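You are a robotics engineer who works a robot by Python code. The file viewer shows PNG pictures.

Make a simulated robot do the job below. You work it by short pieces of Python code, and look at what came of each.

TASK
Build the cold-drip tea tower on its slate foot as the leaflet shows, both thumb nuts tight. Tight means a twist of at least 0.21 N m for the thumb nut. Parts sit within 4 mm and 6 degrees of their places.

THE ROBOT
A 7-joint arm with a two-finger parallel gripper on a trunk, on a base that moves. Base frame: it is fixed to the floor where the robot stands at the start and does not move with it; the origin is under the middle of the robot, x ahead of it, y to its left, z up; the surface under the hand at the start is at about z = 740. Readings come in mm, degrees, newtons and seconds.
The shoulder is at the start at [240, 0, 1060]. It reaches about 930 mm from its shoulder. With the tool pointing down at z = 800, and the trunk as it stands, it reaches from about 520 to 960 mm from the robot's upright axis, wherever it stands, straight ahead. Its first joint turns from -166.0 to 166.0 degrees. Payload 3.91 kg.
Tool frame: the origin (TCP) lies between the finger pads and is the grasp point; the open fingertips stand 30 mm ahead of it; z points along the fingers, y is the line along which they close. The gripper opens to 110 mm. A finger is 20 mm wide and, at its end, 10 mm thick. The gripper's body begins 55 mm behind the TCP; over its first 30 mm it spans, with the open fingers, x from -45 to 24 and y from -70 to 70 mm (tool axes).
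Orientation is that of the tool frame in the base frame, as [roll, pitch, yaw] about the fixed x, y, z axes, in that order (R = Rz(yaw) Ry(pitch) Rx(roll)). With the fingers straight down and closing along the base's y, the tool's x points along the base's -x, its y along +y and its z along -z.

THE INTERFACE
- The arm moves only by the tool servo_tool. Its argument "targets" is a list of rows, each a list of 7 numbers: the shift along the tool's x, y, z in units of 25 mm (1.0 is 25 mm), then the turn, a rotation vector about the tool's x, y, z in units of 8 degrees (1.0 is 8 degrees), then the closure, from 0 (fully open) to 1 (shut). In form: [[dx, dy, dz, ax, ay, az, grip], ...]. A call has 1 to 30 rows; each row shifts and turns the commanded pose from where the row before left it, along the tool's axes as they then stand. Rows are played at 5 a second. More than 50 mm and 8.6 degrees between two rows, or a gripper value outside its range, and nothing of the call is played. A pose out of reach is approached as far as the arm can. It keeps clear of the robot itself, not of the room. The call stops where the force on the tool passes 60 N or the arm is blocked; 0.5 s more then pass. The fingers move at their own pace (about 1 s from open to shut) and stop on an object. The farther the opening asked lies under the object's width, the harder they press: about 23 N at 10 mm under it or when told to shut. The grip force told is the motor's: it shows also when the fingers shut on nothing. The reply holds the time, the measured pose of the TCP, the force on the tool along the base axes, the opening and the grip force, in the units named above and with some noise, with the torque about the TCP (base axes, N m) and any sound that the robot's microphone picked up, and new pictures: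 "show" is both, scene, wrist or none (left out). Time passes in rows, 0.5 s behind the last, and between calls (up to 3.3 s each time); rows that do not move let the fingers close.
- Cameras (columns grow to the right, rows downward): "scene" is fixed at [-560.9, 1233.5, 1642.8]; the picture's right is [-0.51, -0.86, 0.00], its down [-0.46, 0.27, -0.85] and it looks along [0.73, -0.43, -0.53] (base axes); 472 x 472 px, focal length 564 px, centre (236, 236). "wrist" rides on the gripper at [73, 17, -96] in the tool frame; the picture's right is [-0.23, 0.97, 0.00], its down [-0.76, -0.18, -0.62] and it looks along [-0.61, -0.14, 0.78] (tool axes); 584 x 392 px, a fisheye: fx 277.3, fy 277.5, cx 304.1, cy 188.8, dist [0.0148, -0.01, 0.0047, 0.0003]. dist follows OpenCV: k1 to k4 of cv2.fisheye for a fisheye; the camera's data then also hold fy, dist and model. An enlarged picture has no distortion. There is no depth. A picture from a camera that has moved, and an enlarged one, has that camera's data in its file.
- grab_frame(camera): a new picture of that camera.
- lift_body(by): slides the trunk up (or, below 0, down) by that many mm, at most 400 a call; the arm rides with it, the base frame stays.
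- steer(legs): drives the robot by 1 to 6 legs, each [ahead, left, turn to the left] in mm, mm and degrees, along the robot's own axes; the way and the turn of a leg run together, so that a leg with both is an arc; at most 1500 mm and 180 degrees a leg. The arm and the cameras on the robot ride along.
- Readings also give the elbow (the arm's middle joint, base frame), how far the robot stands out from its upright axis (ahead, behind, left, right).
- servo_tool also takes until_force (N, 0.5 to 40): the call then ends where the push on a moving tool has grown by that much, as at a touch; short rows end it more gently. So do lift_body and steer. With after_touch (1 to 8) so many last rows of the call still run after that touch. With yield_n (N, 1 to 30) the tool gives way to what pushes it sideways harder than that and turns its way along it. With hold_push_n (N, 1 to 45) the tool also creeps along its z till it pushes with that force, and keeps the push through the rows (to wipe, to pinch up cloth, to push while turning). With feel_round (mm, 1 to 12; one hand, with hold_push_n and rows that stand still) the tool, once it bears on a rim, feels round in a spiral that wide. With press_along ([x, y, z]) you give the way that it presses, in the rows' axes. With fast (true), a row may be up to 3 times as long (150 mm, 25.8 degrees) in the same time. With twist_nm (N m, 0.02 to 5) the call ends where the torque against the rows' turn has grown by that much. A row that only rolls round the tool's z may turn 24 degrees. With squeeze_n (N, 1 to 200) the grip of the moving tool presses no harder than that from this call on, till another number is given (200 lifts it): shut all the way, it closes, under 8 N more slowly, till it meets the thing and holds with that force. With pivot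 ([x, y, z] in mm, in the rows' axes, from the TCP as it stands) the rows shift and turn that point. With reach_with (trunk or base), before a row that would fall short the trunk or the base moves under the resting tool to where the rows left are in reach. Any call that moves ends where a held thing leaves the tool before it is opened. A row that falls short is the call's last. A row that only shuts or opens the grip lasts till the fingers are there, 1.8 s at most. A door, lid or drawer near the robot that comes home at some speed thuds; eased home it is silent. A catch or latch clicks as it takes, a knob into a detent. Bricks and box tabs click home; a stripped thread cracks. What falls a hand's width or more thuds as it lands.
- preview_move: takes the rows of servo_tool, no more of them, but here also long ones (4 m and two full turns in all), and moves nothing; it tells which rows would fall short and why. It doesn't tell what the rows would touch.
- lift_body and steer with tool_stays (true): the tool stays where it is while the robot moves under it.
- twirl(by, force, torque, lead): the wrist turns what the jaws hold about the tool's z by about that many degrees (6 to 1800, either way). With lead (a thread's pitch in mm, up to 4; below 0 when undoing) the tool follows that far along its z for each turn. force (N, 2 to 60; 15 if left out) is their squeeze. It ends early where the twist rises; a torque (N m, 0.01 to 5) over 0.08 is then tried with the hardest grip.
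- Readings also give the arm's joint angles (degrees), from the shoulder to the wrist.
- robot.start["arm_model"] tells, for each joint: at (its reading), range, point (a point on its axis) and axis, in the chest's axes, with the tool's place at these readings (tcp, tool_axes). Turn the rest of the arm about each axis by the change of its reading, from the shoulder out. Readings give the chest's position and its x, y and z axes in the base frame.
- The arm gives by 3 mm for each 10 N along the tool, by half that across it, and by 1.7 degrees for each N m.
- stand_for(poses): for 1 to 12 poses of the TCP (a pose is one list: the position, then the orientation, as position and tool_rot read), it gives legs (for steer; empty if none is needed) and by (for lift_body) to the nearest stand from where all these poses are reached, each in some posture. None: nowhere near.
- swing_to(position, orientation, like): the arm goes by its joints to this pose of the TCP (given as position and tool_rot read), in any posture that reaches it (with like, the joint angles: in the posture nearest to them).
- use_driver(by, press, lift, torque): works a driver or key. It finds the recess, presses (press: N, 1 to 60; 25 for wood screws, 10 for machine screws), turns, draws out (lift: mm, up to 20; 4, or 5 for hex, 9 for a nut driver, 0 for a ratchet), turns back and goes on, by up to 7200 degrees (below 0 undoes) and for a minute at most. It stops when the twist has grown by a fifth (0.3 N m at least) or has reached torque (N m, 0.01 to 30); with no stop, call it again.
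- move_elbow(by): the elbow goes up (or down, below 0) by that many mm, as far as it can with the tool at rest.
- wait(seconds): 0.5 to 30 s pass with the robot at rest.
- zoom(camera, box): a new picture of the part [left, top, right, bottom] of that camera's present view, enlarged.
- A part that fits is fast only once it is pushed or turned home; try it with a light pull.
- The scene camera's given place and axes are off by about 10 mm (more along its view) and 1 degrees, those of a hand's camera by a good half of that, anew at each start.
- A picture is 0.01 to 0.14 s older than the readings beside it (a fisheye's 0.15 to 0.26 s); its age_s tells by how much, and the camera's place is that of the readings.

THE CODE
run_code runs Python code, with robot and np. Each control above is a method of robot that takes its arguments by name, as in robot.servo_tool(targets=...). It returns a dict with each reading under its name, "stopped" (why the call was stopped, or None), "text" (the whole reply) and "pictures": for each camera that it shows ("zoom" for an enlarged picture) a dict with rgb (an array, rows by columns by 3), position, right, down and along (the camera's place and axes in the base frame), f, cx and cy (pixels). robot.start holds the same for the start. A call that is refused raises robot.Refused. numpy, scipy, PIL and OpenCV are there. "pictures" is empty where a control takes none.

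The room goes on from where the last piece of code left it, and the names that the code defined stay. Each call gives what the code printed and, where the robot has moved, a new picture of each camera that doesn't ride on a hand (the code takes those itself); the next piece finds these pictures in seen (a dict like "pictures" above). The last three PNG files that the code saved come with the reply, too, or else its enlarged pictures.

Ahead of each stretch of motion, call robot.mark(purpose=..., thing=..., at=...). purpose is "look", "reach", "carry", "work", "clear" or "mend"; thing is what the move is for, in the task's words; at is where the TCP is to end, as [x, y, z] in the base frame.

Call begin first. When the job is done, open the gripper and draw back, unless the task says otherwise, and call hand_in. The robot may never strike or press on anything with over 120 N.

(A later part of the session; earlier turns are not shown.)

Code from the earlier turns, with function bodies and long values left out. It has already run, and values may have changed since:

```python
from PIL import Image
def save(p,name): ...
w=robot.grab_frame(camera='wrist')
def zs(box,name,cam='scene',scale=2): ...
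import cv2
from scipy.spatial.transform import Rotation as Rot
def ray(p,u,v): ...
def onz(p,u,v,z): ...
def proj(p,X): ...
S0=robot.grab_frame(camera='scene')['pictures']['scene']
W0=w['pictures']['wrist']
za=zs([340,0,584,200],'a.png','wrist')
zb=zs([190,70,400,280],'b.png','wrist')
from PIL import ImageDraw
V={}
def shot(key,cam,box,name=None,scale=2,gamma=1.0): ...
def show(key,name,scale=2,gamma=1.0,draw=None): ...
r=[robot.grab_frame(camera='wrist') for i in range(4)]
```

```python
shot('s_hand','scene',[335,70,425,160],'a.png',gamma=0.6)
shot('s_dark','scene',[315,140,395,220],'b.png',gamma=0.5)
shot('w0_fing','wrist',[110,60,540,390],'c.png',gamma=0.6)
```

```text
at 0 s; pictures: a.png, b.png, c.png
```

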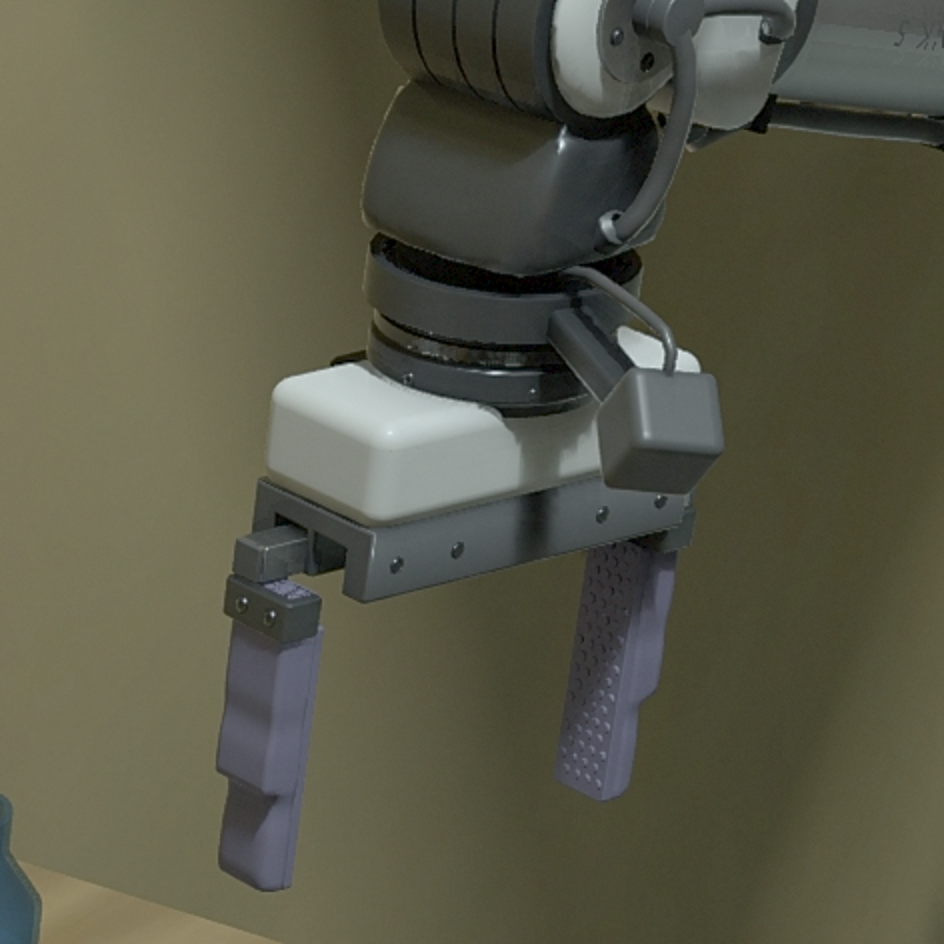

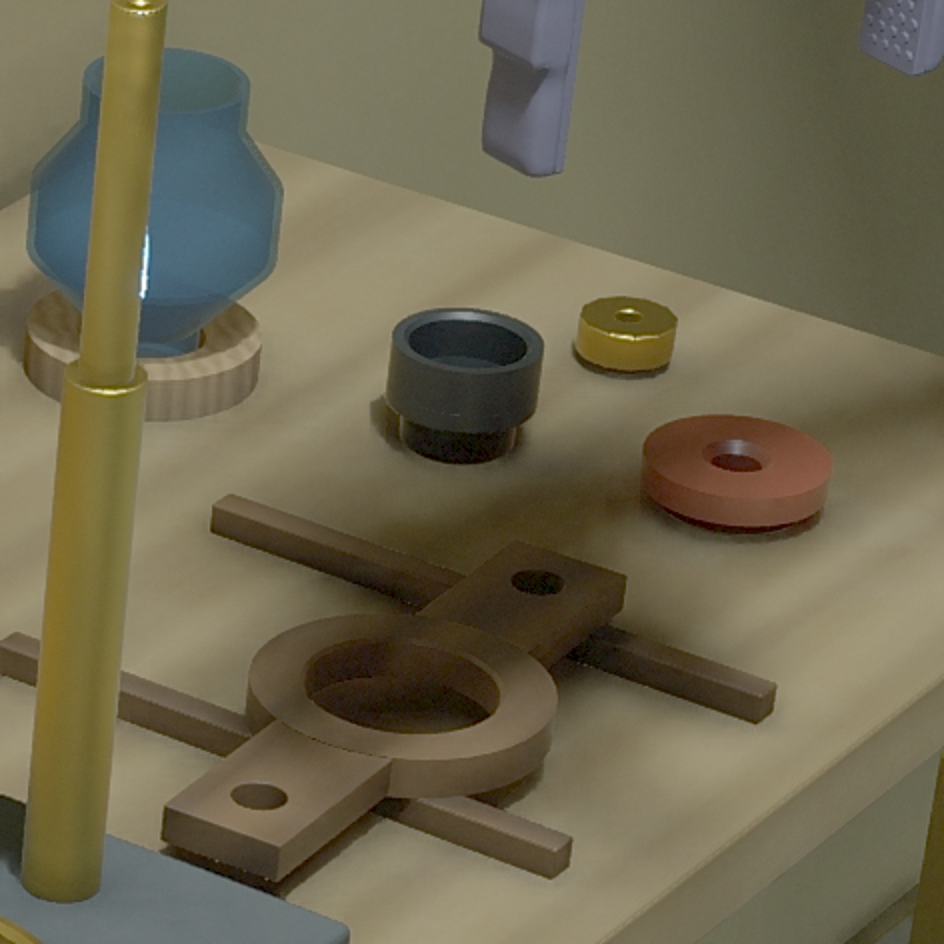

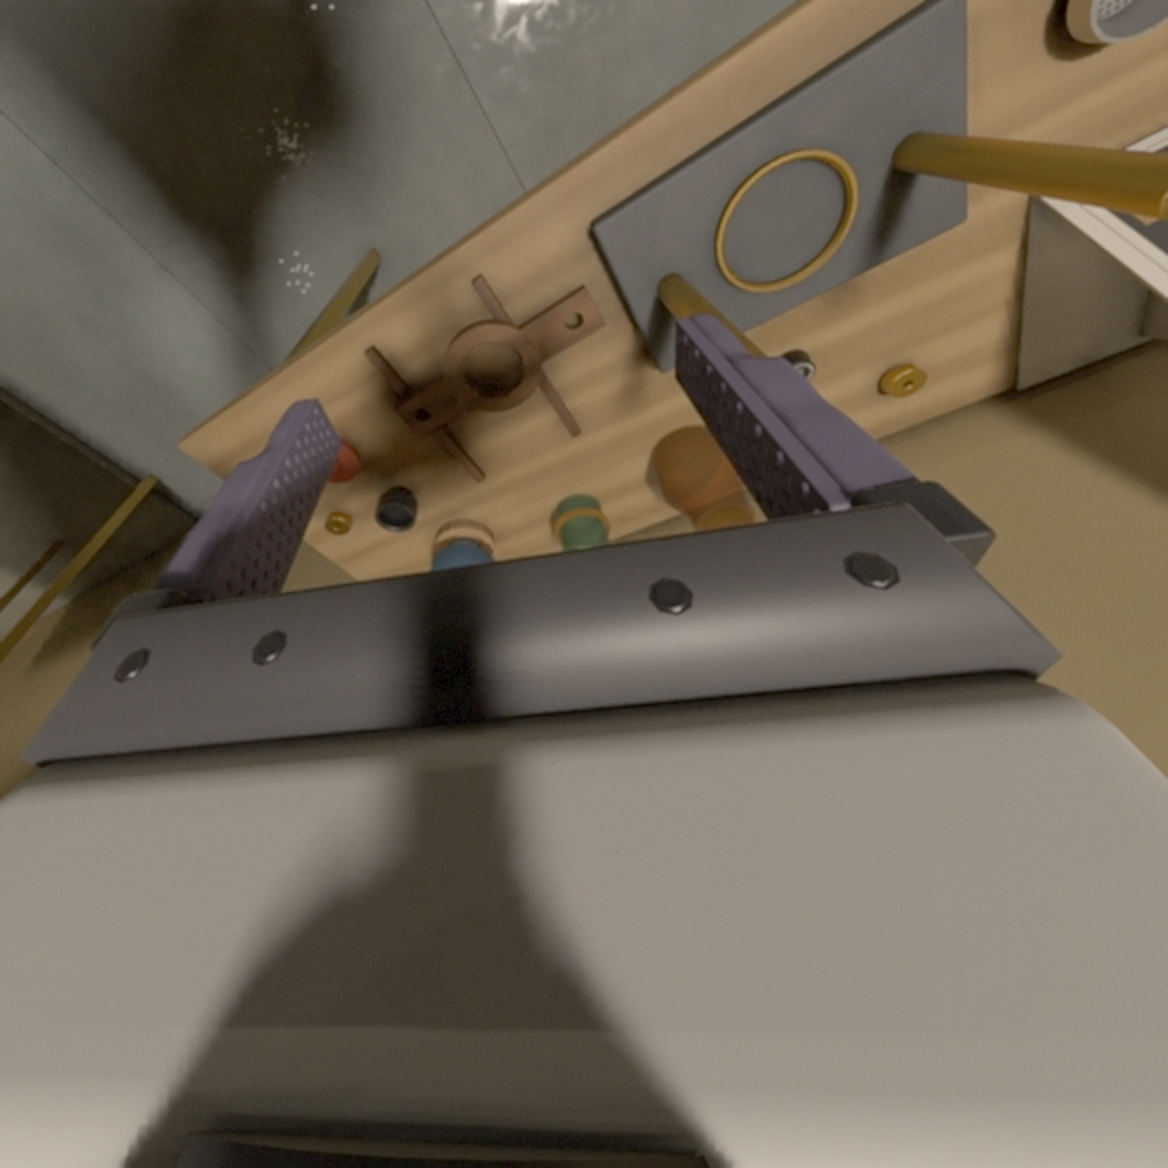

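```python
from scipy.optimize import least_squares
def Rof(rpy): return Rot.from_euler('xyz',rpy,degrees=True).as_matrix()
def rpyof(R): return Rot.from_matrix(R).as_euler('xyz',degrees=True)
def Cn(v):
    R=np.c_[v['right'],v['down'],v['along']]; U,_,Vt=np.linalg.svd(R); return np.array(v['position'],float),U@Vt
# nominal hand-eye
p0=np.array(robot.start['position']);R0=Rof(robot.start['tool_rot'])
c0,Rc0=Cn(W0); HE_t=R0.T@(c0-p0); HE_R=R0.T@Rc0
print(HE_t,HE_R)
P={'dw':np.zeros(6),'ds':np.zeros(6)}
def campose(v,P):
    if '_c' not in v: v['_c']=Cn(v)
    c,R=v['_c']; d=P['dw'] if v['cam']=='wrist' else P['ds']
    c2,R2=c+R@d[:3],R@Rot.from_rotvec(np.radians(d[3:])).as_matrix()
    g=v.get('grp')
    if g and g in P:
        e=P[g]; E=Rot.from_rotvec(np.radians(e[3:])).as_matrix(); c2=c2+e[:3]; R2=E@R2
    return c2,R2
def prj(v,X,P):
    c,R=campose(v,P); q=(np.atleast_2d(X)-c)@R
    return np.c_[v['f']*q[:,0]/q[:,2]+v['cx'],v['f']*q[:,1]/q[:,2]+v['cy']]
def rayv(v,uv,P):
    c,R=campose(v,P); uv=np.atleast_2d(uv)
    d=np.c_[(uv[:,0]-v['cx'])/v['f'],(uv[:,1]-v['cy'])/v['f'],np.ones(len(uv))]@R.T
    return c,d/np.linalg.norm(d,axis=1)[:,None]
def atz(key,x,y,z,scale=2):
    c,d=rayv(V[key],[x/scale,y/scale],P); d=d[0]; return c+d*(z-c[2])/d[2]
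OBS=[]  # (view, func(P)->X, uv, sigma px, name)
def ob(key,name,x,y,s=0.7,fn=None):
    OBS.append((key,fn or (lambda P,n=name:P[n]),np.array([x/2,y/2]),s,name))
def T0(X): return p0+R0@np.array(X,float)
P['scr']=np.array([25.,50,28,-63]);P['rail']=np.array([25.,62,-55,-75]);P['tip']=np.array([9.,29])
for nm,f,s_,w_ in [('s1',lambda P:T0([P['scr'][0],P['scr'][1],P['scr'][3]]),(397,565),(872,570)),
 ('s2',lambda P:T0([P['scr'][0],P['scr'][2],P['scr'][3]]),(457,549),(671,595)),
 ('s3',lambda P:T0([P['scr'][0],-P['scr'][2],P['scr'][3]]),(602,514),(269,648)),
 ('s4',lambda P:T0([P['scr'][0],-P['scr'][1],P['scr'][3]]),(660,500),(131,665)),
 ('r1',lambda P:T0([P['rail'][0],P['rail'][1],P['rail'][2]]),(364,602),(907,502)),
 ('r2',lambda P:T0([P['rail'][0],P['rail'][1],P['rail'][3]]),(371,530),(1061,655)),
 ('r3',lambda P:T0([P['rail'][0],-P['rail'][1],P['rail'][2]]),None,(117,617)),
 ('r4',lambda P:T0([P['rail'][0],-P['rail'][1],P['rail'][3]]),None,(25,762)),
 ('t1',lambda P:T0([P['tip'][0],-55,P['tip'][1]]),(602,799),(318,399)),
 ('t2',lambda P:T0([-P['tip'][0],-55,P['tip'][1]]),(555,783),(341,442)),
 ('t3',lambda P:T0([P['tip'][0],55,P['tip'][1]]),(290,887),(677,320)),
 ('t4',lambda P:T0([-P['tip'][0],55,P['tip'][1]]),None,(675,375))]:
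    sg=1.5 if nm[0]=='t' else 0.8
    if s_: ob('s_hand',nm,*s_,s=sg,fn=f)
    ob('w0_fing',nm,*w_,s=sg,fn=f)
def addpt(name,z,obs,zname=None):
    k,x,y=obs[0]; X=atz(k,x,y,z)
    if zname:
        P[name]=X[:2]; P.setdefault(zname,np.array([float(z)])); fn=lambda P,n=name,zn=zname:np.r_[P[n],P[zn]]
    else: P[name]=X; fn=lambda P,n=name:P[n]
    PT[name]=fn
    for k,x,y in obs: ob(k,name,x,y,fn=fn)
PT={}
addpt('slFL',760,[('w0_slate',888,184),('s_slate',465,746)],'zsl')
addpt('slBL',760,[('w0_slate',891,711),('s_slate',58,571)],'zsl')
addpt('slBR',760,[('w0_slate',205,1053),('s_slate',497,277)],'zsl')
addpt('slFR',760,[('w0_slate',53,730),('s_slate',886,426)],'zsl')
addpt('dhL',763,[('w0_dark',939,351),('s_dark',259,796)],'zdk')
addpt('dhR',763,[('w0_dark',317,735),('s_dark',537,582)],'zdk')
addpt('dcFL',763,[('w0_dark',990,217),('s_dark',280,848)],'zdk')
addpt('dcBL',763,[('w0_dark',1072,366),('s_dark',164,806)],'zdk')
addpt('dcFR',763,[('w0_dark',201,711),('s_dark',627,576)],'zdk')
addpt('dc',763,[('w0_dark',607,548),('s_dark',402,686)],'zdk')
addpt('stLF1',748,[('w0_dark',558,168),('s_dark',555,851)],'zst')
addpt('stLF2',748,[('w0_dark',518,193),('s_dark',572,838)],'zst')
addpt('stRF1',748,[('w0_dark',109,466),('s_dark',759,697)],'zst')
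addpt('stRF2',748,[('w0_dark',75,489),('s_dark',776,684)],'zst')
addpt('stRB1',748,[('w0_dark',574,1002),('s_dark',211,507)],'zst')
addpt('stRB2',748,[('w0_dark',548,1019),('s_dark',229,494)],'zst')
addpt('stLB1',748,[('w0_dark',968,816),('s_slate',574,176)],'zst')
addpt('stLB2',748,[('w0_dark',936,833),('s_slate',591,164)],'zst')
V['w0_b']=zb; zb['cam']='wrist'
addpt('nut1',755,[('w0_b',186,908),('s_dark',629,316)])
addpt('cup',775,[('w0_b',363,879),('s_dark',468,339)])
PRI=[lambda P:P['dw'][:3]/4,lambda P:P['dw'][3:]/0.5,lambda P:P['ds'][:3]/np.array([10,10,20]),lambda P:P['ds'][3:]/1.0,
     lambda P:(P['tip']-[9.5,29.5])/0.7,lambda P:(P['rail'][[0,2]]-[24.5,-55])/1.0]
EXTRA=[]
def solve(keys=None,verbose=True,obs=None,extra=None):
    keys=keys or list(P.keys()); sz=[len(P[k]) for k in keys]
    obs=OBS if obs is None else obs; extra=EXTRA if extra is None else extra
    def unpack(x):
        Q=dict(P);i=0
        for k,n in zip(keys,sz): Q[k]=x[i:i+n];i+=n
        return Q
    def res(x):
        Q=unpack(x); out=[]; cache={}
        for k,fn,uv,s,nm in obs:
            v=V[k]
            if k not in cache: cache[k]=campose(v,Q)
            c,R=cache[k]; q=(fn(Q)-c)@R
            out.append((np.array([v['f']*q[0]/q[2]+v['cx'],v['f']*q[1]/q[2]+v['cy']])-uv)/s)
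        for f in extra: out.append(np.atleast_1d(f(Q)))
        for f in PRI: out.append(np.atleast_1d(f(Q)))
        return np.concatenate(out)
    r=least_squares(res,np.concatenate([P[k] for k in keys]),loss='soft_l1',f_scale=2,x_scale='jac')
    P.update({k:v.copy() for k,v in unpack(r.x).items()})
    sd=np.sqrt(np.diag(np.linalg.pinv(r.jac.T@r.jac))); SD=unpack(sd)
    if verbose:
        print('rms',np.sqrt(np.mean(r.fun**2)))
        for i,o in enumerate(obs):
            e=r.fun[2*i:2*i+2]
            if np.hypot(*e)>2.5: print(' big',o[0],o[4],e*o[3])
    return {k:SD[k] for k in keys}
SD=solve()
for k in P: print(k,P[k],SD[k])
```

```text
[ 74.4  17.6 -95.9] [[-0.23 -0.76 -0.61]
 [ 0.97 -0.18 -0.14]
 [ 0.   -0.62  0.78]]
rms 0.6625011849277589
 big w0_fing r4 [-1.34 -1.81]
dw [-1.67  1.23  4.84  0.31 -0.27  0.22] [0.32 0.57 0.81 0.14 0.14 0.11]
ds [-0.12 -1.62  7.19 -0.33 -0.81 -0.04] [ 4.83  3.14 10.45  0.1   0.16  0.1 ]
scr [ 23.34  45.15  24.78 -63.61] [0.56 0.41 0.25 0.72]
rail [ 22.46  54.18 -55.1  -73.45] [0.54 0.43 0.69 0.73]
tip [ 9.08 29.47] [0.36 0.6 ]
slFL [479.73 422.81] [1.13 1.8 ]
zsl [764.2] [1.96]
slBL [607.06 469.36] [1.38 2.18]
slBR [679.51 267.05] [1.6  1.14]
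slFR [553.05 221.49] [0.92 0.74]
dhL [616.25 200.09] [1.15 0.7 ]
zdk [765.01] [1.97]
dhR [672.33  57.44] [1.54 1.06]
dcFL [592.88 211.99] [1.04 0.7 ]
dcBL [625.12 224.49] [1.21 0.8 ]
dcFR [660.81  34.76] [1.49 1.16]
dc [642.76 129.52] [1.33 0.74]
stLF1 [570.09 136.83] [0.94 0.6 ]
zst [752.69] [2.07]
stLF2 [572.85 128.51] [0.96 0.62]
stRF1 [606.79  32.98] [1.18 1.1 ]
stRF2 [609.98  24.09] [1.2  1.16]
stRB1 [773.04  91.23] [2.25 1.15]
stRB2 [776.81  82.82] [2.29 1.2 ]
stLB1 [737.05 194.82] [1.95 0.97]
stLB2 [740.17 186.63] [1.99 0.97]
nut1 [799.3  -87.55 758.57] [3.41 2.88 2.75]
cup [781.39  -7.65 777.92] [2.81 1.97 2.34]
at 0 s; pictures: none, as the robot has not moved
```

```python
shot('s_posts','scene',[255,125,375,245],'a.png',gamma=0.7)
shot('s_car','scene',[255,140,335,220])
shot('s_str','scene',[200,235,290,325])
shot('s_left','scene',[55,272,175,392],'b.png',gamma=0.8)
def axis_pt(key,x,y,xy):
    # point on vertical axis xy closest to the ray; returns z and lateral miss
    c,d=rayv(V[key],[x/2,y/2],P); d=d[0]
    t=((np.array(xy)-c[:2])@d[:2])/(d[:2]@d[:2]); X=c+t*d
    return X[2],np.cross(d[:2]/np.linalg.norm(d[:2]),X[:2]-xy)
def mmpp(key,X):
    c,R=campose(V[key],P); return ((np.array(X)-c)@R)[2]/V[key]['f']/2
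zt=744
pl=atz('s_slate',323,603,764.2);pr=atz('s_slate',632,384,764.2);print('posts',pl,pr,np.linalg.norm(pl-pr),(pl+pr)/2)
print('post dia',74*mmpp('s_slate',pl))
for n,(x,y,w_) in dict(sh1=(452,602,88),sh2=(475,212,59),top=(479,124,33)).items():
    z,m=axis_pt('s_car',x,y,pl[:2]);print(n,z,m,w_*mmpp('s_car',[*pl[:2],z]))
def part(key,name,base,levels):
    b=atz(key,*base,zt); print(name,b)
    for n,(x,y,w_) in levels.items():
        z,m=axis_pt(key,x,y,b[:2]);print('   ',n,'h %.1f miss %.1f dia %.1f'%(z-zt,m,w_*mmpp(key,[*b[:2],z])))
part('s_car','carafe',(293,675),dict(bot=(293,675,272),sh=(296,520,272),neck=(300,435,180),top=(302,365,180)))
part('s_car','green',(521,500),dict(bot=(521,500,170),col=(525,398,205),top=(533,272,176)))
part('s_dark','globe',(141,366),dict(ring=(144,331,238),low=(153,245,252),up=(157,188,252),neck=(165,120,166),top=(167,81,168)))
part('s_dark','cup',(457,436),dict(bot=(457,436,114),mid=(462,395,152),top=(468,339,152)))
part('s_dark','nut',(624,357),dict(top=(629,316,98)))
part('s_dark','red',(733,494),dict(low=(734,483,188),top=(738,456,189)))
part('s_str','strainer',(760,281),dict(low=(761,250,212),top=(764,207,219)))
part('s_str','lid',(206,735),dict(top=(205,695,233),knob=(204,646,66)))
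```

```text
posts [556.57 415.23 764.2 ] [608.64 270.39 764.2 ] 153.91073700138332 [582.6  342.81 764.2 ]
post dia 20.318189956255303
sh1 908.8933902017385 -0.2913834620254207 20.446658244233504
sh2 1007.7561207363742 -0.7220751493653315 13.236377319225117
top 1029.1171926764302 -0.5519704069445679 7.346334064952218
carafe [793.98 294.12 744.  ]
    bot h 0.0 miss -0.0 dia 76.0
    sh h 48.5 miss 0.9 dia 74.9
    neck h 74.6 miss 0.7 dia 49.2
    top h 95.7 miss 0.9 dia 48.9
green [848.69 177.7  744.  ]
    bot h 0.0 miss 0.0 dia 49.8
    col h 33.1 miss 0.6 dia 59.4
    top h 73.2 miss 0.5 dia 50.5
globe [870.48  40.82 744.  ]
    ring h 11.7 miss 0.0 dia 72.0
    low h 40.2 miss -0.4 dia 75.7
    up h 58.8 miss -0.1 dia 75.3
    neck h 80.9 miss -0.7 dia 49.3
    top h 93.3 miss -0.2 dia 49.7
cup [785.   -10.81 744.  ]
    bot h 0.0 miss 0.0 dia 33.9
    mid h 13.5 miss -0.1 dia 45.0
    top h 31.8 miss 0.1 dia 44.8
nut [800.54 -88.92 744.  ]
    top h 13.7 miss 0.1 dia 29.7
red [714.64 -55.58 744.  ]
    low h 3.6 miss 0.2 dia 54.9
    top h 12.4 miss 0.1 dia 55.1
strainer [496.97 516.23 744.  ]
    low h 9.9 miss 0.0 dia 55.3
    top h 23.5 miss -0.4 dia 56.9
lid [407.67 729.9  744.  ]
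    top h 12.1 miss -0.0 dia 54.7
    knob h 26.8 miss -0.1 dia 15.4
at 0 s; pictures: a.png, b.png
```

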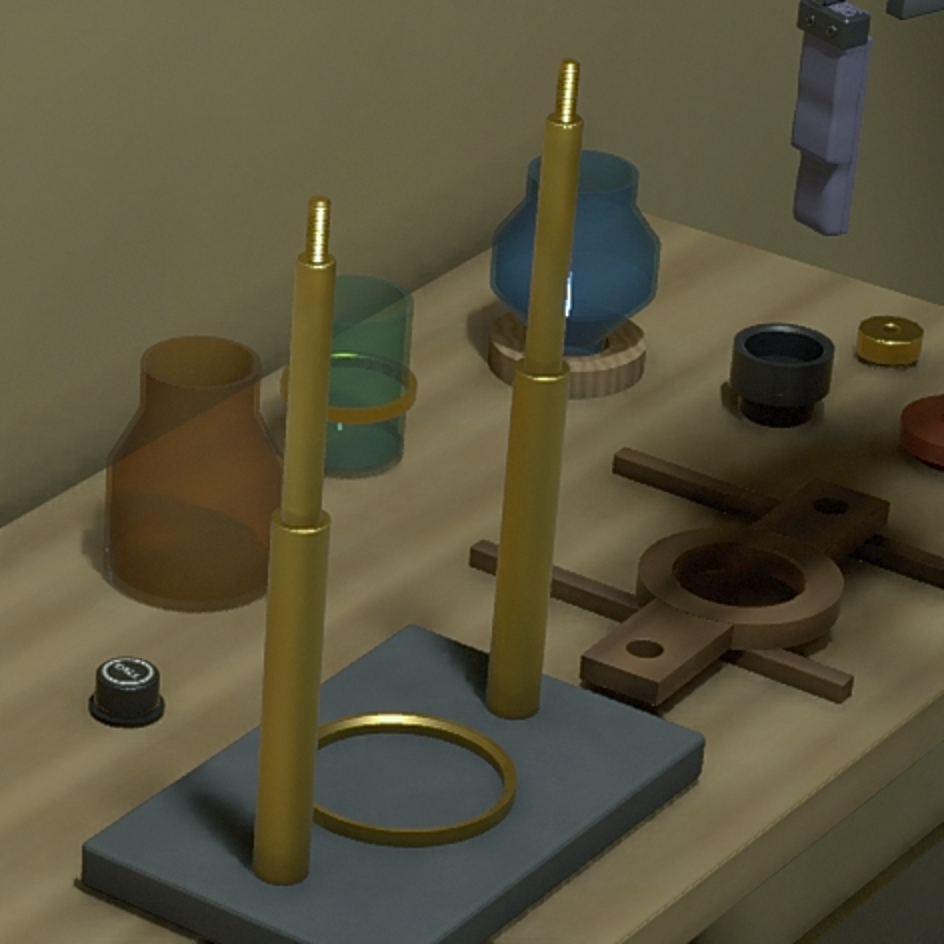

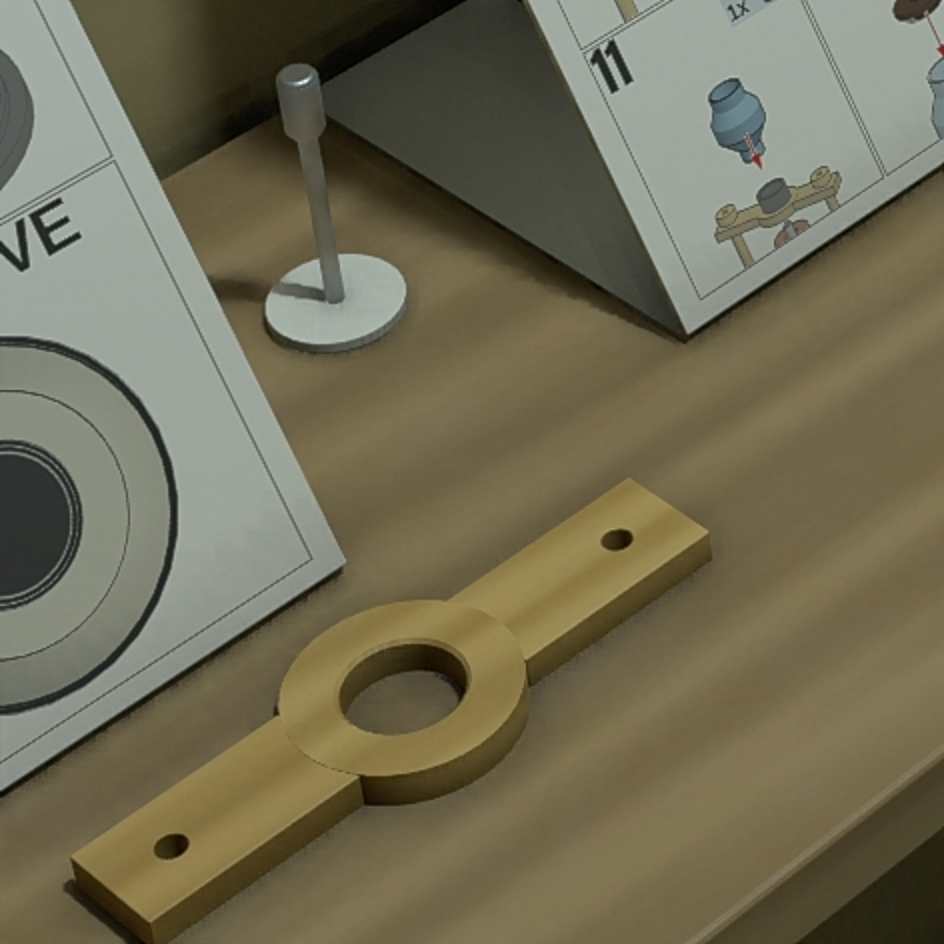

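```python
part('s_left','plunger',(337,305),dict(disc=(336,298,143),knoblow=(305,128,42),top=(297,78,42)))
for n,xy in dict(hA=(171,846),hB=(617,539),c=(403,687),c1=(72,860),c2=(152,921),c3=(630,478),c4=(709,531)).items(): print(n,atz('s_left',*xy,zt+12))
print('ring dia',249*mmpp('s_left',atz('s_left',403,687,zt+12)),'hole',131*mmpp('s_left',atz('s_left',403,687,zt+12)),35*mmpp('s_left',atz('s_left',171,846,zt+12)))
S0['cam']='scene';V['S0']=S0
nn=np.array([np.cos(np.radians(19.8)),np.sin(np.radians(19.8))]);tt=np.array([-nn[1],nn[0]])
def nt(X): return np.array([X[:2]@nn,X[:2]@tt])
for n,xy in dict(lfL=(143,315),lfR=(250,241),l2R=(99,344),edge1=(420,179),edge2=(200,356),back=(340,153)).items(): 
    X=atz('S0',*xy,zt,1);print(n,X,nt(X))
X=atz('w0_slate',1005,1090,zt);print('leaflet back',X,nt(X));X=atz('w0_slate',1032,660,zt);print('leaflet front',X,nt(X))
X=atz('w0_slate',760,1079,zt+14);print('nut2',X,nt(X))
# leaflet top corners: same t as bottom corners
for top,bot in [((89,203),(143,315)),((209,146),(250,241)),((40,225),(99,344))]:
    b=atz('S0',*bot,zt,1);c,d=rayv(V['S0'],top,P);d=d[0];s=((b[:2]-c[:2])@tt)/(d[:2]@tt);X=c+s*d;print('top',X,nt(X))
for n,X in dict(tower=(582.6,342.8),carafe=(794,294),green=(849,178),globe=(870,41),plunger=atz('s_left',337,305,zt),light=atz('s_left',403,687,zt+12),lid=(408,730),nut1=(800,-89)).items(): print(n,nt(np.array(X)))
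print(robot.stand_for(poses=[[582,343,1200,180,0,200],[582,343,850,180,0,200],[794,294,830,180,0,200],[870,41,830,180,0,200]]))
```

```text
plunger [539.5 997.4 744. ]
    disc h 2.8 miss -0.1 dia 44.4
    knoblow h 69.5 miss 0.0 dia 12.7
    top h 88.4 miss -0.3 dia 12.6
hA [ 333.11 1109.22  756.  ]
hB [383.8  964.09 756.  ]
c [ 358.21 1036.7   756.  ]
c1 [ 341.49 1133.3   756.  ]
c2 [ 310.04 1121.09  756.  ]
c3 [406.07 951.41 756.  ]
c4 [373.53 939.99 756.  ]
ring dia 68.73386206400556 hole 36.16118847544068 9.278208559278779
lfL [468.75 907.87 744.  ] [748.57 695.41]
lfR [617.8  515.33 744.  ] [755.84 275.59]
l2R [ 425.42 1032.33  744.  ] [749.96 827.2 ]
edge1 [ 655.25 -198.2   744.  ] [ 549.38 -408.44]
edge2 [275.46 851.2  744.  ] [547.51 707.57]
back [969.   -97.42 744.  ] [ 878.71 -419.9 ]
leaflet back [784.99 590.02 744.  ] [938.44 289.23]
leaflet front [609.51 524.47 744.  ] [751.13 287.  ]
nut2 [744.78 478.71 758.  ] [862.91 198.12]
top [ 609.66  958.6  1000.9 ] [898.33 695.41]
top [759.21 566.23 999.71] [906.13 275.59]
top [ 562.75 1081.77 1004.18] [895.92 827.2 ]
tower [664.28 125.19]
carafe [846.65   7.66]
green [ 859.1  -120.11]
globe [ 832.45 -256.13]
plunger [845.46 755.68]
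light [688.2  854.07]
lid [631.16 548.64]
nut1 [ 722.56 -354.73]
{'stopped': None, 'text': 'legs: [[75.0, 0.0, 0.0]]\nby: 0.0', 'legs': [[75.0, 0.0, 0.0]], 'by': 0.0, 'pictures': {}}
at 0 s; pictures: scene
```

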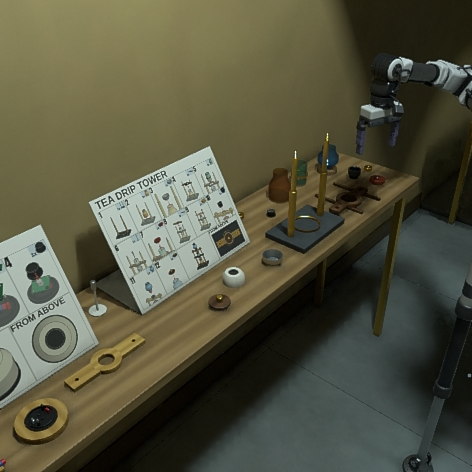

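```python
from scipy.spatial.transform import Slerp
AM=robot.start['arm_model']
Q0=np.array(AM['at']);JP=np.array(AM['point']);JA=np.array(AM['axis']);JA/=np.linalg.norm(JA,axis=1)[:,None];JR=np.array(AM['range'])
def fk(q,chest):
    R=np.eye(3);t=np.zeros(3);pts=[];axs=[]
    for i in range(7):
        pts.append(R@JP[i]+t);axs.append(R@JA[i])
        Ri=Rot.from_rotvec(JA[i]*np.radians(q[i]-Q0[i])).as_matrix()
        t=R@(JP[i]-Ri@JP[i])+t;R=R@Ri
    cp,cR=chest
    return cp+cR@(R@AM['tcp']+t),cR@R@np.array(AM['tool_axes']).T,cp+np.array(pts)@cR.T,np.array(axs)@cR.T
def chest_of(r): return np.array(r['chest position']),np.array(r['chest axes']).T
def ikstep(q,chest,p,R,it=30):
    q=np.array(q,float)
    for _ in range(it):
        pp,RR,pts,axs=fk(q,chest)
        e=np.r_[(p-pp)/300,Rot.from_matrix(R@RR.T).as_rotvec()]
        if np.linalg.norm(e)<1e-4: break
        J=np.r_[np.cross(axs,pp-pts).T/300,axs.T]
        dq=J.T@np.linalg.solve(J@J.T+1e-4*np.eye(6),e)
        q=np.clip(q+np.degrees(dq)*min(1,0.3/np.abs(dq).max()),JR[:,0],JR[:,1])
    return q,np.linalg.norm(e)
def ori(psi,tilt=0.): return Rot.from_euler('ZY',[psi,-tilt],degrees=True).as_matrix()@np.diag([-1.,1,-1])
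def W(n,t,z): return np.r_[n*nn+t*tt,z]
last=robot.start; LOG=[]
def cur(): return np.array(last['position']),Rof(last['tool_rot'])
G=[0.0]
def g_of(wd): return float(np.clip(1-wd/110,0,1))
def plan(wps,v=36,wv=7.0,blend=40,ease=3,start=None,vend=None):
    """wps: list of (p,R or None,opening or None). smooth path -> list of (p,R,g)"""
    p,R=start or cur(); ps=[p];Rs=[R];gs=[G[0]]
    for w_ in wps:
        ps.append(np.array(w_[0],float));Rs.append(Rs[-1] if len(w_)<2 or w_[1] is None else w_[1]);gs.append(gs[-1] if len(w_)<3 or w_[2] is None else g_of(w_[2]))
    ps=np.array(ps);rs=Rot.from_matrix(np.array(Rs))
    seg=np.maximum(np.maximum(np.linalg.norm(np.diff(ps,axis=0),axis=1)/v,np.degrees((rs[:-1].inv()*rs[1:]).magnitude())/wv),1e-3)
    s=np.r_[0,np.cumsum(seg)];L=s[-1];sl=Slerp(s,rs)
    N=max(int(np.ceil(L+ease)),2); e=min(ease,N/2)
    k=np.arange(N)+.5; vel=np.minimum(1,np.minimum(k/e,(N-k)/e)) if e>0 else np.ones(N); u=np.cumsum(vel)/vel.sum()*L
    out=[]
    for ui in u:
        h=min(blend/v,ui,L-ui); h=max(h,0); uu=np.clip(ui+np.linspace(-h,h,9),0,L)
        out.append((np.array([np.interp(uu,s,ps[:,j]).mean() for j in range(3)]),sl(uu).mean().as_matrix(),float(np.interp(ui,s,gs))))
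    return out
def rows_of(path,start=None):
    p,R=start or cur(); rows=[]
    for p2,R2,g in path:
        rows.append([*(R.T@(p2-p)/25),*(np.degrees(Rot.from_matrix(R.T@R2).as_rotvec())/8),g]);p,R=p2,R2
    return [[float(x) for x in r] for r in rows]
POSTS=[pl[:2].copy(),pr[:2].copy()]
OBST=[(np.r_[pl[:2],764],np.r_[pl[:2],1025],8),(np.r_[pr[:2],764],np.r_[pr[:2],1025],8)]
def segd(a,b,c,d):
    A=a+np.linspace(0,1,25)[:,None]*(b-a);u=d-c;t=np.clip((A-c)@u/(u@u),0,1);return np.linalg.norm(A-c-t[:,None]*u,axis=1).min()
def armclear(q,chest):
    pp,RR,pts,axs=fk(q,chest)
    caps=[(pts[1],pts[3],65),(pts[3],pts[5],58),(pts[5]-axs[5]*20,pts[5]+axs[5]*20,55),(pts[5],pp-RR[:,2]*135,48)]
    return min(segd(a,b,c,d)-r-ro for a,b,r in caps for c,d,ro in OBST)
def predict(path,q=None,chest=None,every=4):
    q=np.array(last['joint angles']) if q is None else q; chest=chest or chest_of(last); mn=1e9
    for i,(p,R,g) in enumerate(path):
        q,e=ikstep(q,chest,p,R); c=armclear(q,chest); mn=min(mn,c)
        if every and (i%every==0 or i==len(path)-1):
            el=fk(q,chest)[2][3]; print(i,'nt',nt(p).round(),round(p[2]),'q',q.round(),'elbow',nt(el).round(),round(el[2]),'clear %.0f err %.3f'%(c,e))
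    print('min clear %.0f'%mn); return q
def rep(r):
    global last
    last=r;LOG.append(r)
    print('t',r['time_s'],'stop',r['stopped'],'pos',r['position'],'rot',r['tool_rot'],'F',r['ft_force'],'T',r['wrist_torque'],'w',r['gripper_width'],'gf',r['grasp_force'])
    known=('time_s','position','tool_rot','ft_force','wrist_torque','gripper_width','grasp_force','joint angles','elbow','trunk travel','robot x, y','stands out','chest')
    ex=[l for l in r['text'].split('\n') if not l.startswith(known)]
    print('  q',r['joint angles'],'elbow',nt(np.array(r['elbow'])).round(),r['elbow'][2],'chest z',r['chest position'][2],'clear %.0f'%armclear(r['joint angles'],chest_of(r)),ex)
    return r
def run(path,**kw):
    rows=rows_of(path)
    for i in range(0,len(rows),30):
        r=rep(robot.servo_tool(targets=rows[i:i+30],**kw)); G[0]=rows[min(i+29,len(rows)-1)][6]
        if r['stopped']: break
    return r
def go(wps,v=36,wv=7.0,blend=40,ease=3,**kw): return run(plan(wps,v,wv,blend,ease),**kw)
Rg=ori(40,25); car=np.array([794,294.1,744]); 
tipc=car+[0,0,81]+4*np.array([np.cos(np.radians(40)),np.sin(np.radians(40)),0]); tcp_c=tipc-30*Rg[:,2]
pre=tcp_c+[0,0,75]-25*Rg[:,2]
ch=chest_of(last);ch2=(ch[0]+[0,0,90],ch[1]); st=(p0+[0,0,90],R0)
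pth=plan([(W(740,-50,1050),ori(25,15),90),(pre,Rg,80),(tcp_c,Rg)],start=st)
q=predict(pth,chest=ch2)
Rp=ori(19.8,25);tw=np.array([582.6,342.8,764]);tcp_p=tw+[0,0,81]+4*np.r_[nn,0]-30*Rp[:,2]
pth2=plan([(tcp_c+[0,0,300],Rg),(tcp_p+[0,0,280],Rp),(tcp_p,Rp)],start=(tcp_c,Rg));predict(pth2,q,ch2)
print(robot.preview_move(targets=rows_of(plan([(W(740,-50,1050),ori(25,15),90),(pre,Rg,80),(tcp_c,Rg)])))['text'])
```

```text
0 nt [560. -39.] 1099 q [ 38.  96. -66. 130. -70. 104. -85.] elbow [ 443. -366.] 1203 clear 194 err 0.000
4 nt [667. -45.] 1070 q [  34.   93.  -72.  119.  -87.  100. -110.] elbow [ 466. -351.] 1177 clear 146 err 0.000
8 nt [776. -29.] 1010 q [  28.   87.  -80.  106. -104.   87. -134.] elbow [ 493. -325.] 1138 clear 102 err 0.000
12 nt [833.   3.] 902 q [  23.   78.  -89.   96. -115.   72. -145.] elbow [ 509. -295.] 1078 clear 49 err 0.000
15 nt [839.   5.] 852 q [  22.   75.  -92.   93. -119.   68. -146.] elbow [ 508. -287.] 1054 clear 36 err 0.000
min clear 36
0 nt [839.   5.] 858 q [  22.   75.  -92.   93. -119.   68. -146.] elbow [ 509. -287.] 1057 clear 37 err 0.000
4 nt [839.   5.] 974 q [  22.   84.  -83.   96. -109.   77. -146.] elbow [ 518. -293.] 1115 clear 98 err 0.000
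8 nt [838.   5.] 1113 q [  19.   94.  -73.   91.  -99.   86. -148.] elbow [ 526. -280.] 1188 clear 194 err 0.000
12 nt [755.  59.] 1152 q [  17.  100.  -70.  104.  -96.   93. -124.] elbow [ 526. -269.] 1225 clear 196 err 0.000
16 nt [659. 123.] 1129 q [ 11. 103. -72. 117. -95.  99. -94.] elbow [ 542. -230.] 1243 clear 191 err 0.000
20 nt [656. 125.] 994 q [  11.   94.  -88.  124. -110.   91.  -87.] elbow [ 552. -236.] 1179 clear 80 err 0.000
24 nt [656. 125.] 878 q [  10.   86. -102.  122. -125.   84.  -84.] elbow [ 553. -232.] 1120 clear 44 err 0.000
25 nt [656. 125.] 872 q [  10.   86. -103.  122. -125.   84.  -84.] elbow [ 553. -231.] 1117 clear 42 err 0.000
min clear 37
every row is in reach
at 0 s; pictures: scene
```

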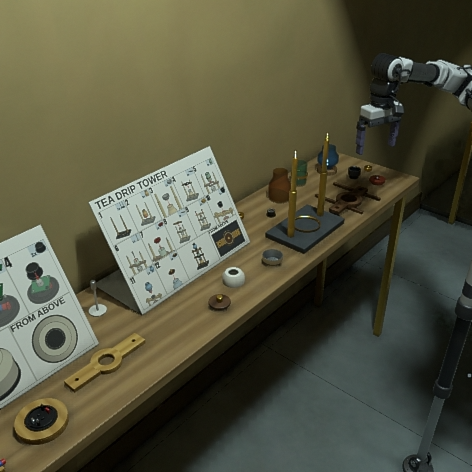

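```python
robot.mark(purpose='reach',thing='amber carafe',at=[float(x) for x in tcp_c])
rep(robot.lift_body(by=90))
r=go([(W(740,-50,1050),ori(25,15),90),(pre,Rg,80)])
print('target',pre,rpyof(Rg))
def wide(name='c.png',gamma=0.7,key=None):
    p=robot.grab_frame(camera='wrist')['pictures']['wrist'];p['cam']='wrist'
    global WL; WL=p
    if key: V[key]=p
    if name:
        a=(255*(p['rgb']/255.)**gamma).astype(np.uint8); Image.fromarray(a).resize((1168,784),Image.BICUBIC).save(name)
    return p
wide()
```

```text
t 1.7 stop None pos [535.6, 151.9, 1100.7] rot [-180.0, 0.0, -180.0] F [-0.1, -0.5, 0.2] T [0.01, 0.01, -0.01] w 110.1 gf 0.1
  q [38.2, 96.6, -65.1, 130.2, -68.3, 104.2, -83.7] elbow [ 443. -368.] 1206.2 chest z 1149.1 clear 197 []
t 5.1 stop None pos [777.0, 282.6, 949.8] rot [-179.9, 24.9, -139.9] F [0.2, -0.8, -1.0] T [0.0, 0.04, -0.01] w 80.6 gf 0.0
  q [23.5, 86.7, -89.0, 98.7, -108.0, 71.2, -142.8] elbow [ 512. -301.] 1126.2 chest z 1149.0 clear 77 ["joints allow a turn about the tool's z of: [350.0, -30.0]"]
target [779.26 281.73 949.85] [-180.   25. -140.]
at 5 s; pictures: scene, c.png
```

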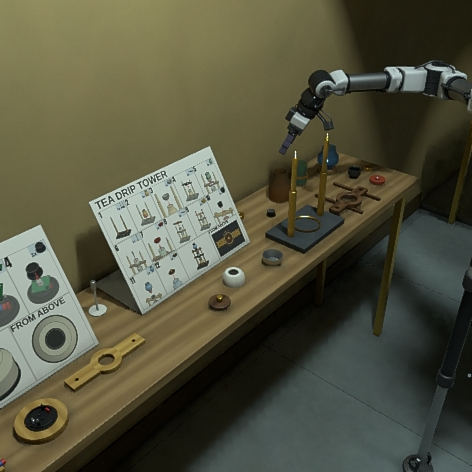

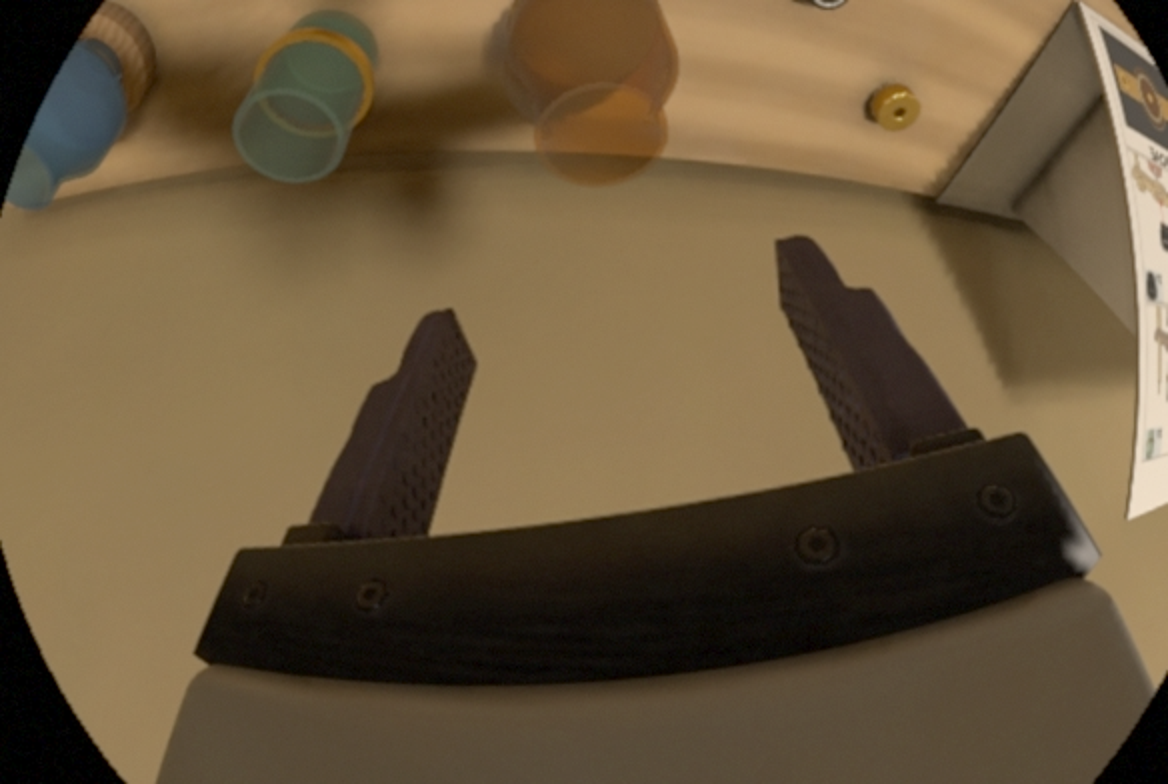

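```python
def he(v,r=None):
    r=r or last; c,Rc=Cn(v);p,R=np.array(r['position']),Rof(r['tool_rot']); return R.T@(c-p),np.degrees(Rot.from_matrix(HE_R.T@R.T@Rc).as_rotvec())
print(he(WL),he(W0,robot.start))
print(fk(last['joint angles'],chest_of(last))[0],last['position'])
shot('w1_car','wrist',[235,0,355,100],'a.png',gamma=0.7)
shot('w1_green','wrist',[100,0,200,100],'b.png',gamma=0.7)
shot('w1_nut','wrist',[400,0,560,120])
shot('w1_globe','wrist',[0,0,100,110])
shot('s1_hand','scene',[262,80,347,165],'c.png',gamma=0.6)
POSE={'0':(p0,R0),'1':cur()}
```

```text
(array([ 73.29,  17.65, -95.57]), array([-0.06,  0.1 , -0.  ])) (array([ 74.4,  17.6, -95.9]), array([0., 0., 0.]))
[776.81 283.41 950.62] [777.0, 282.6, 949.8]
at 5 s; pictures: a.png, b.png, c.png
```

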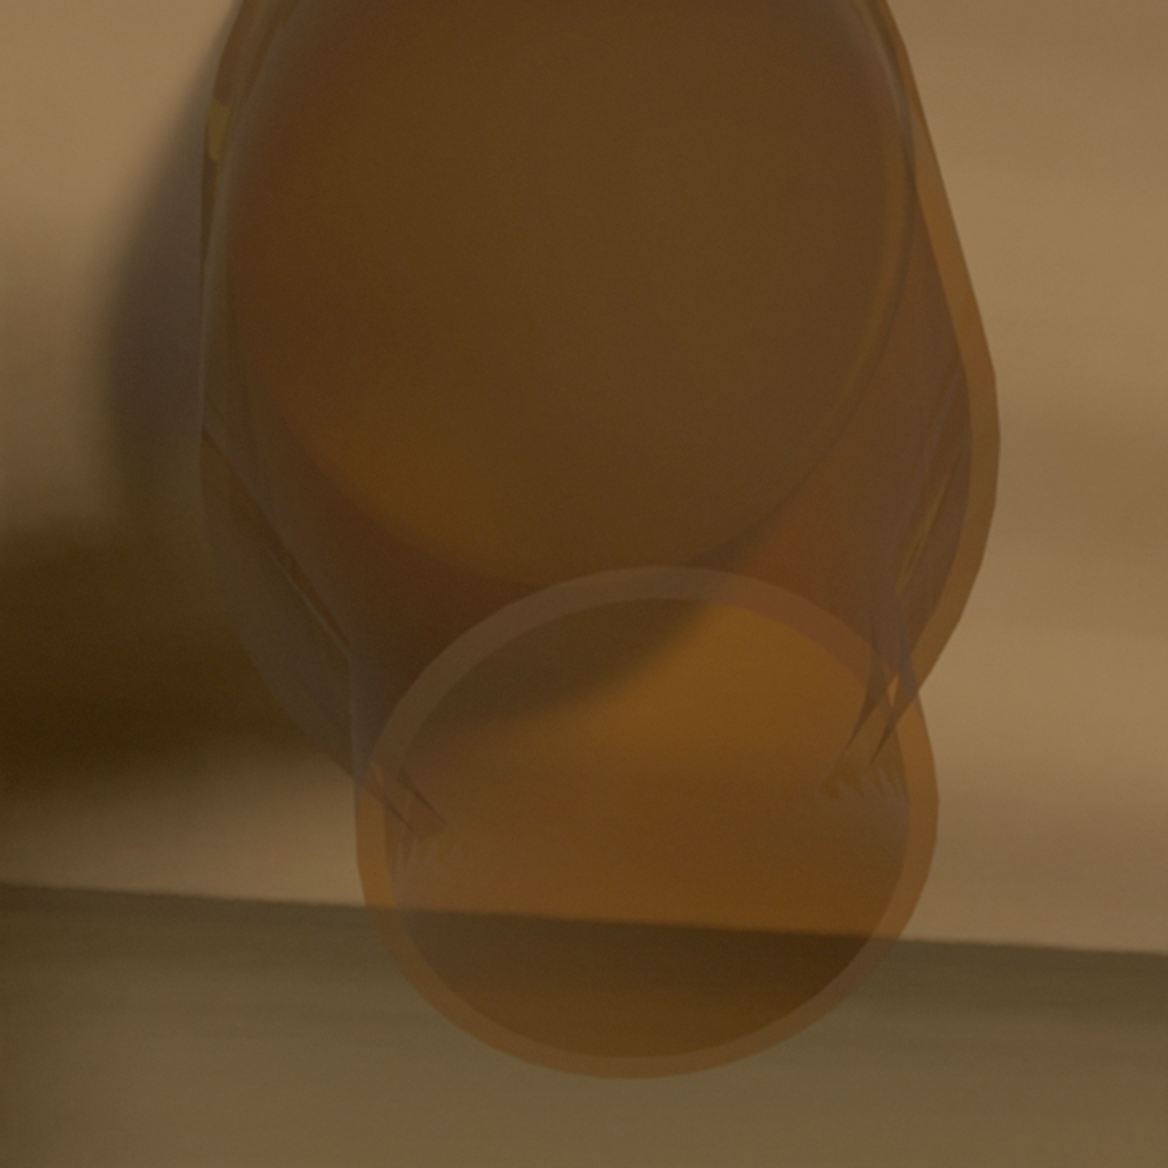

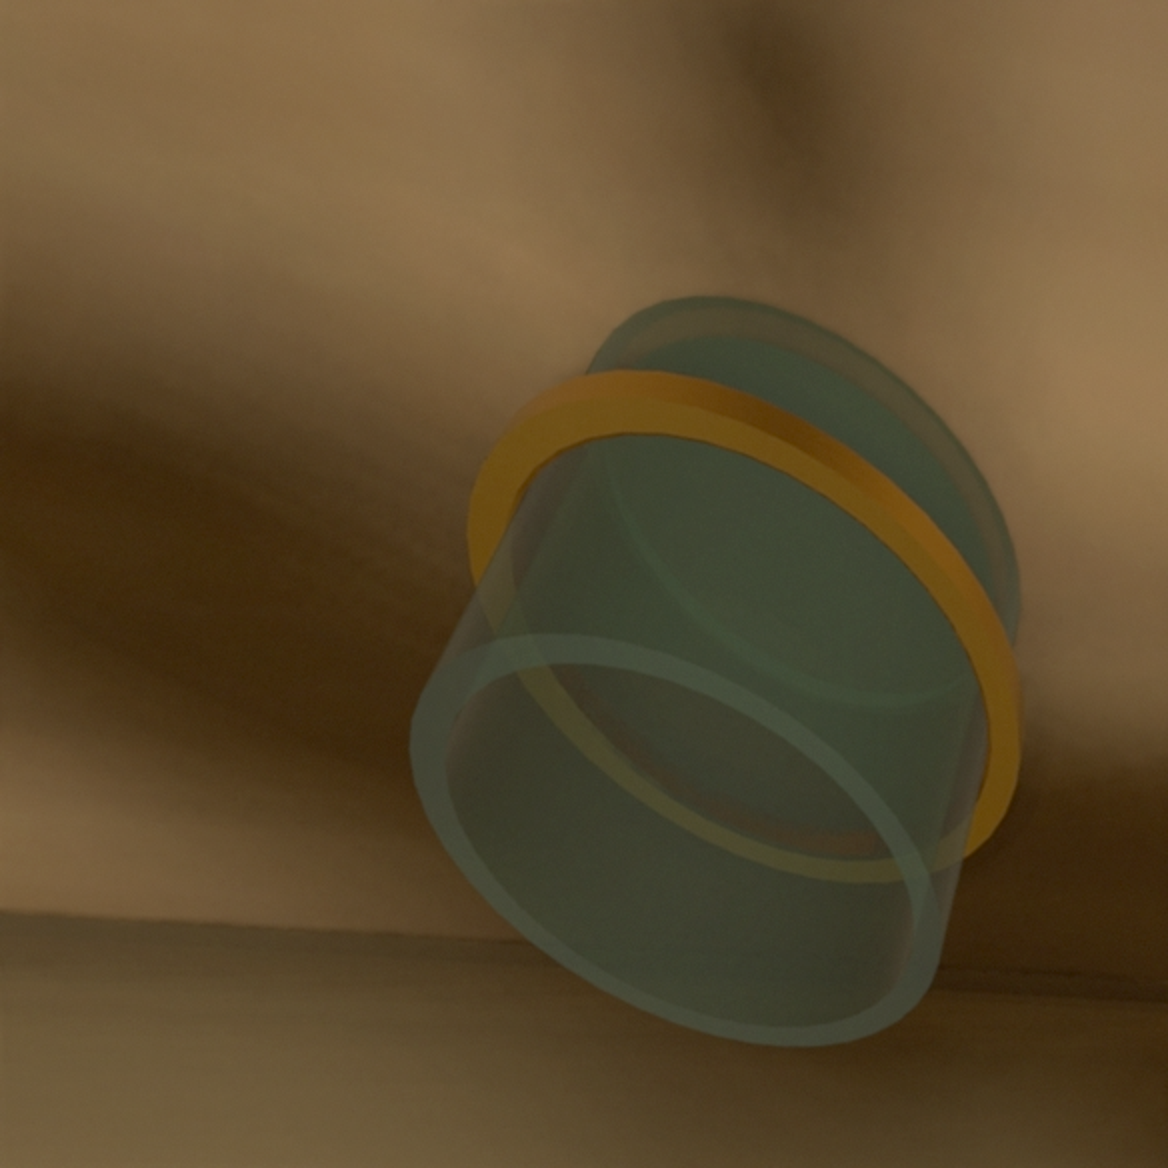

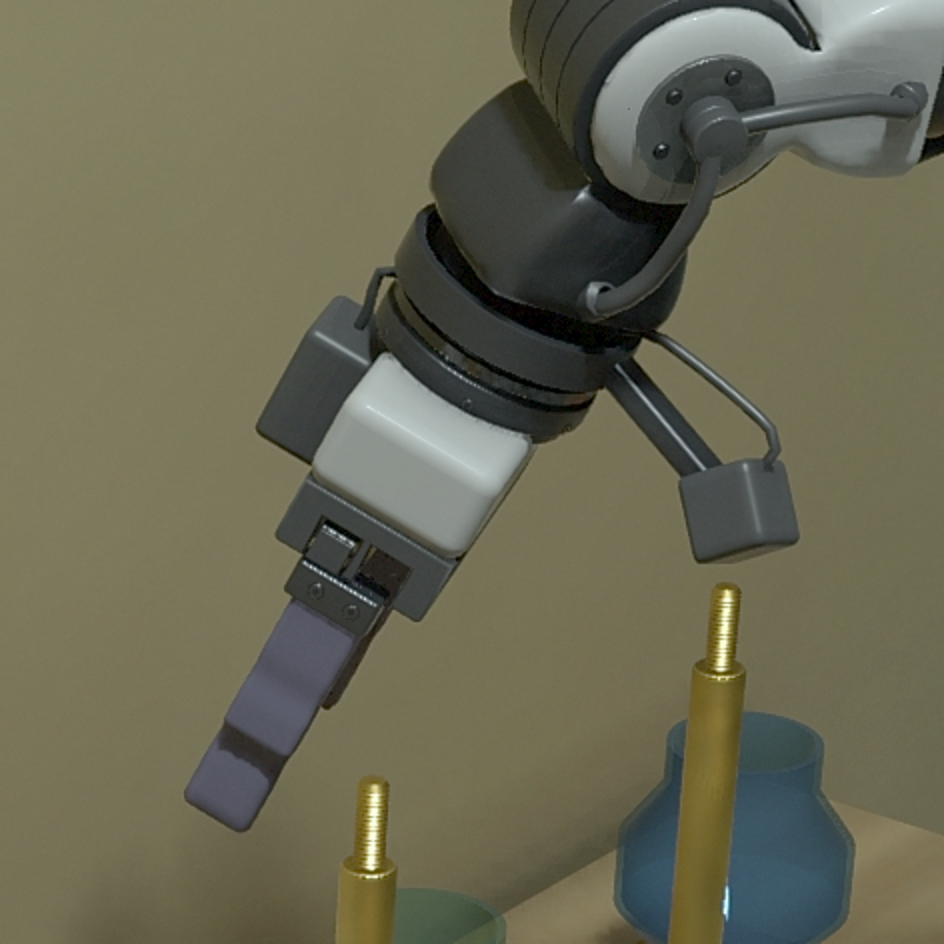

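```python
show('w1_nut','a.png',gamma=0.7);show('w1_globe','b.png',gamma=0.7)
shot('s_nut2','scene',[200,175,280,255],'c.png',gamma=0.7)
```

```text
at 5 s; pictures: a.png, b.png, c.png
```

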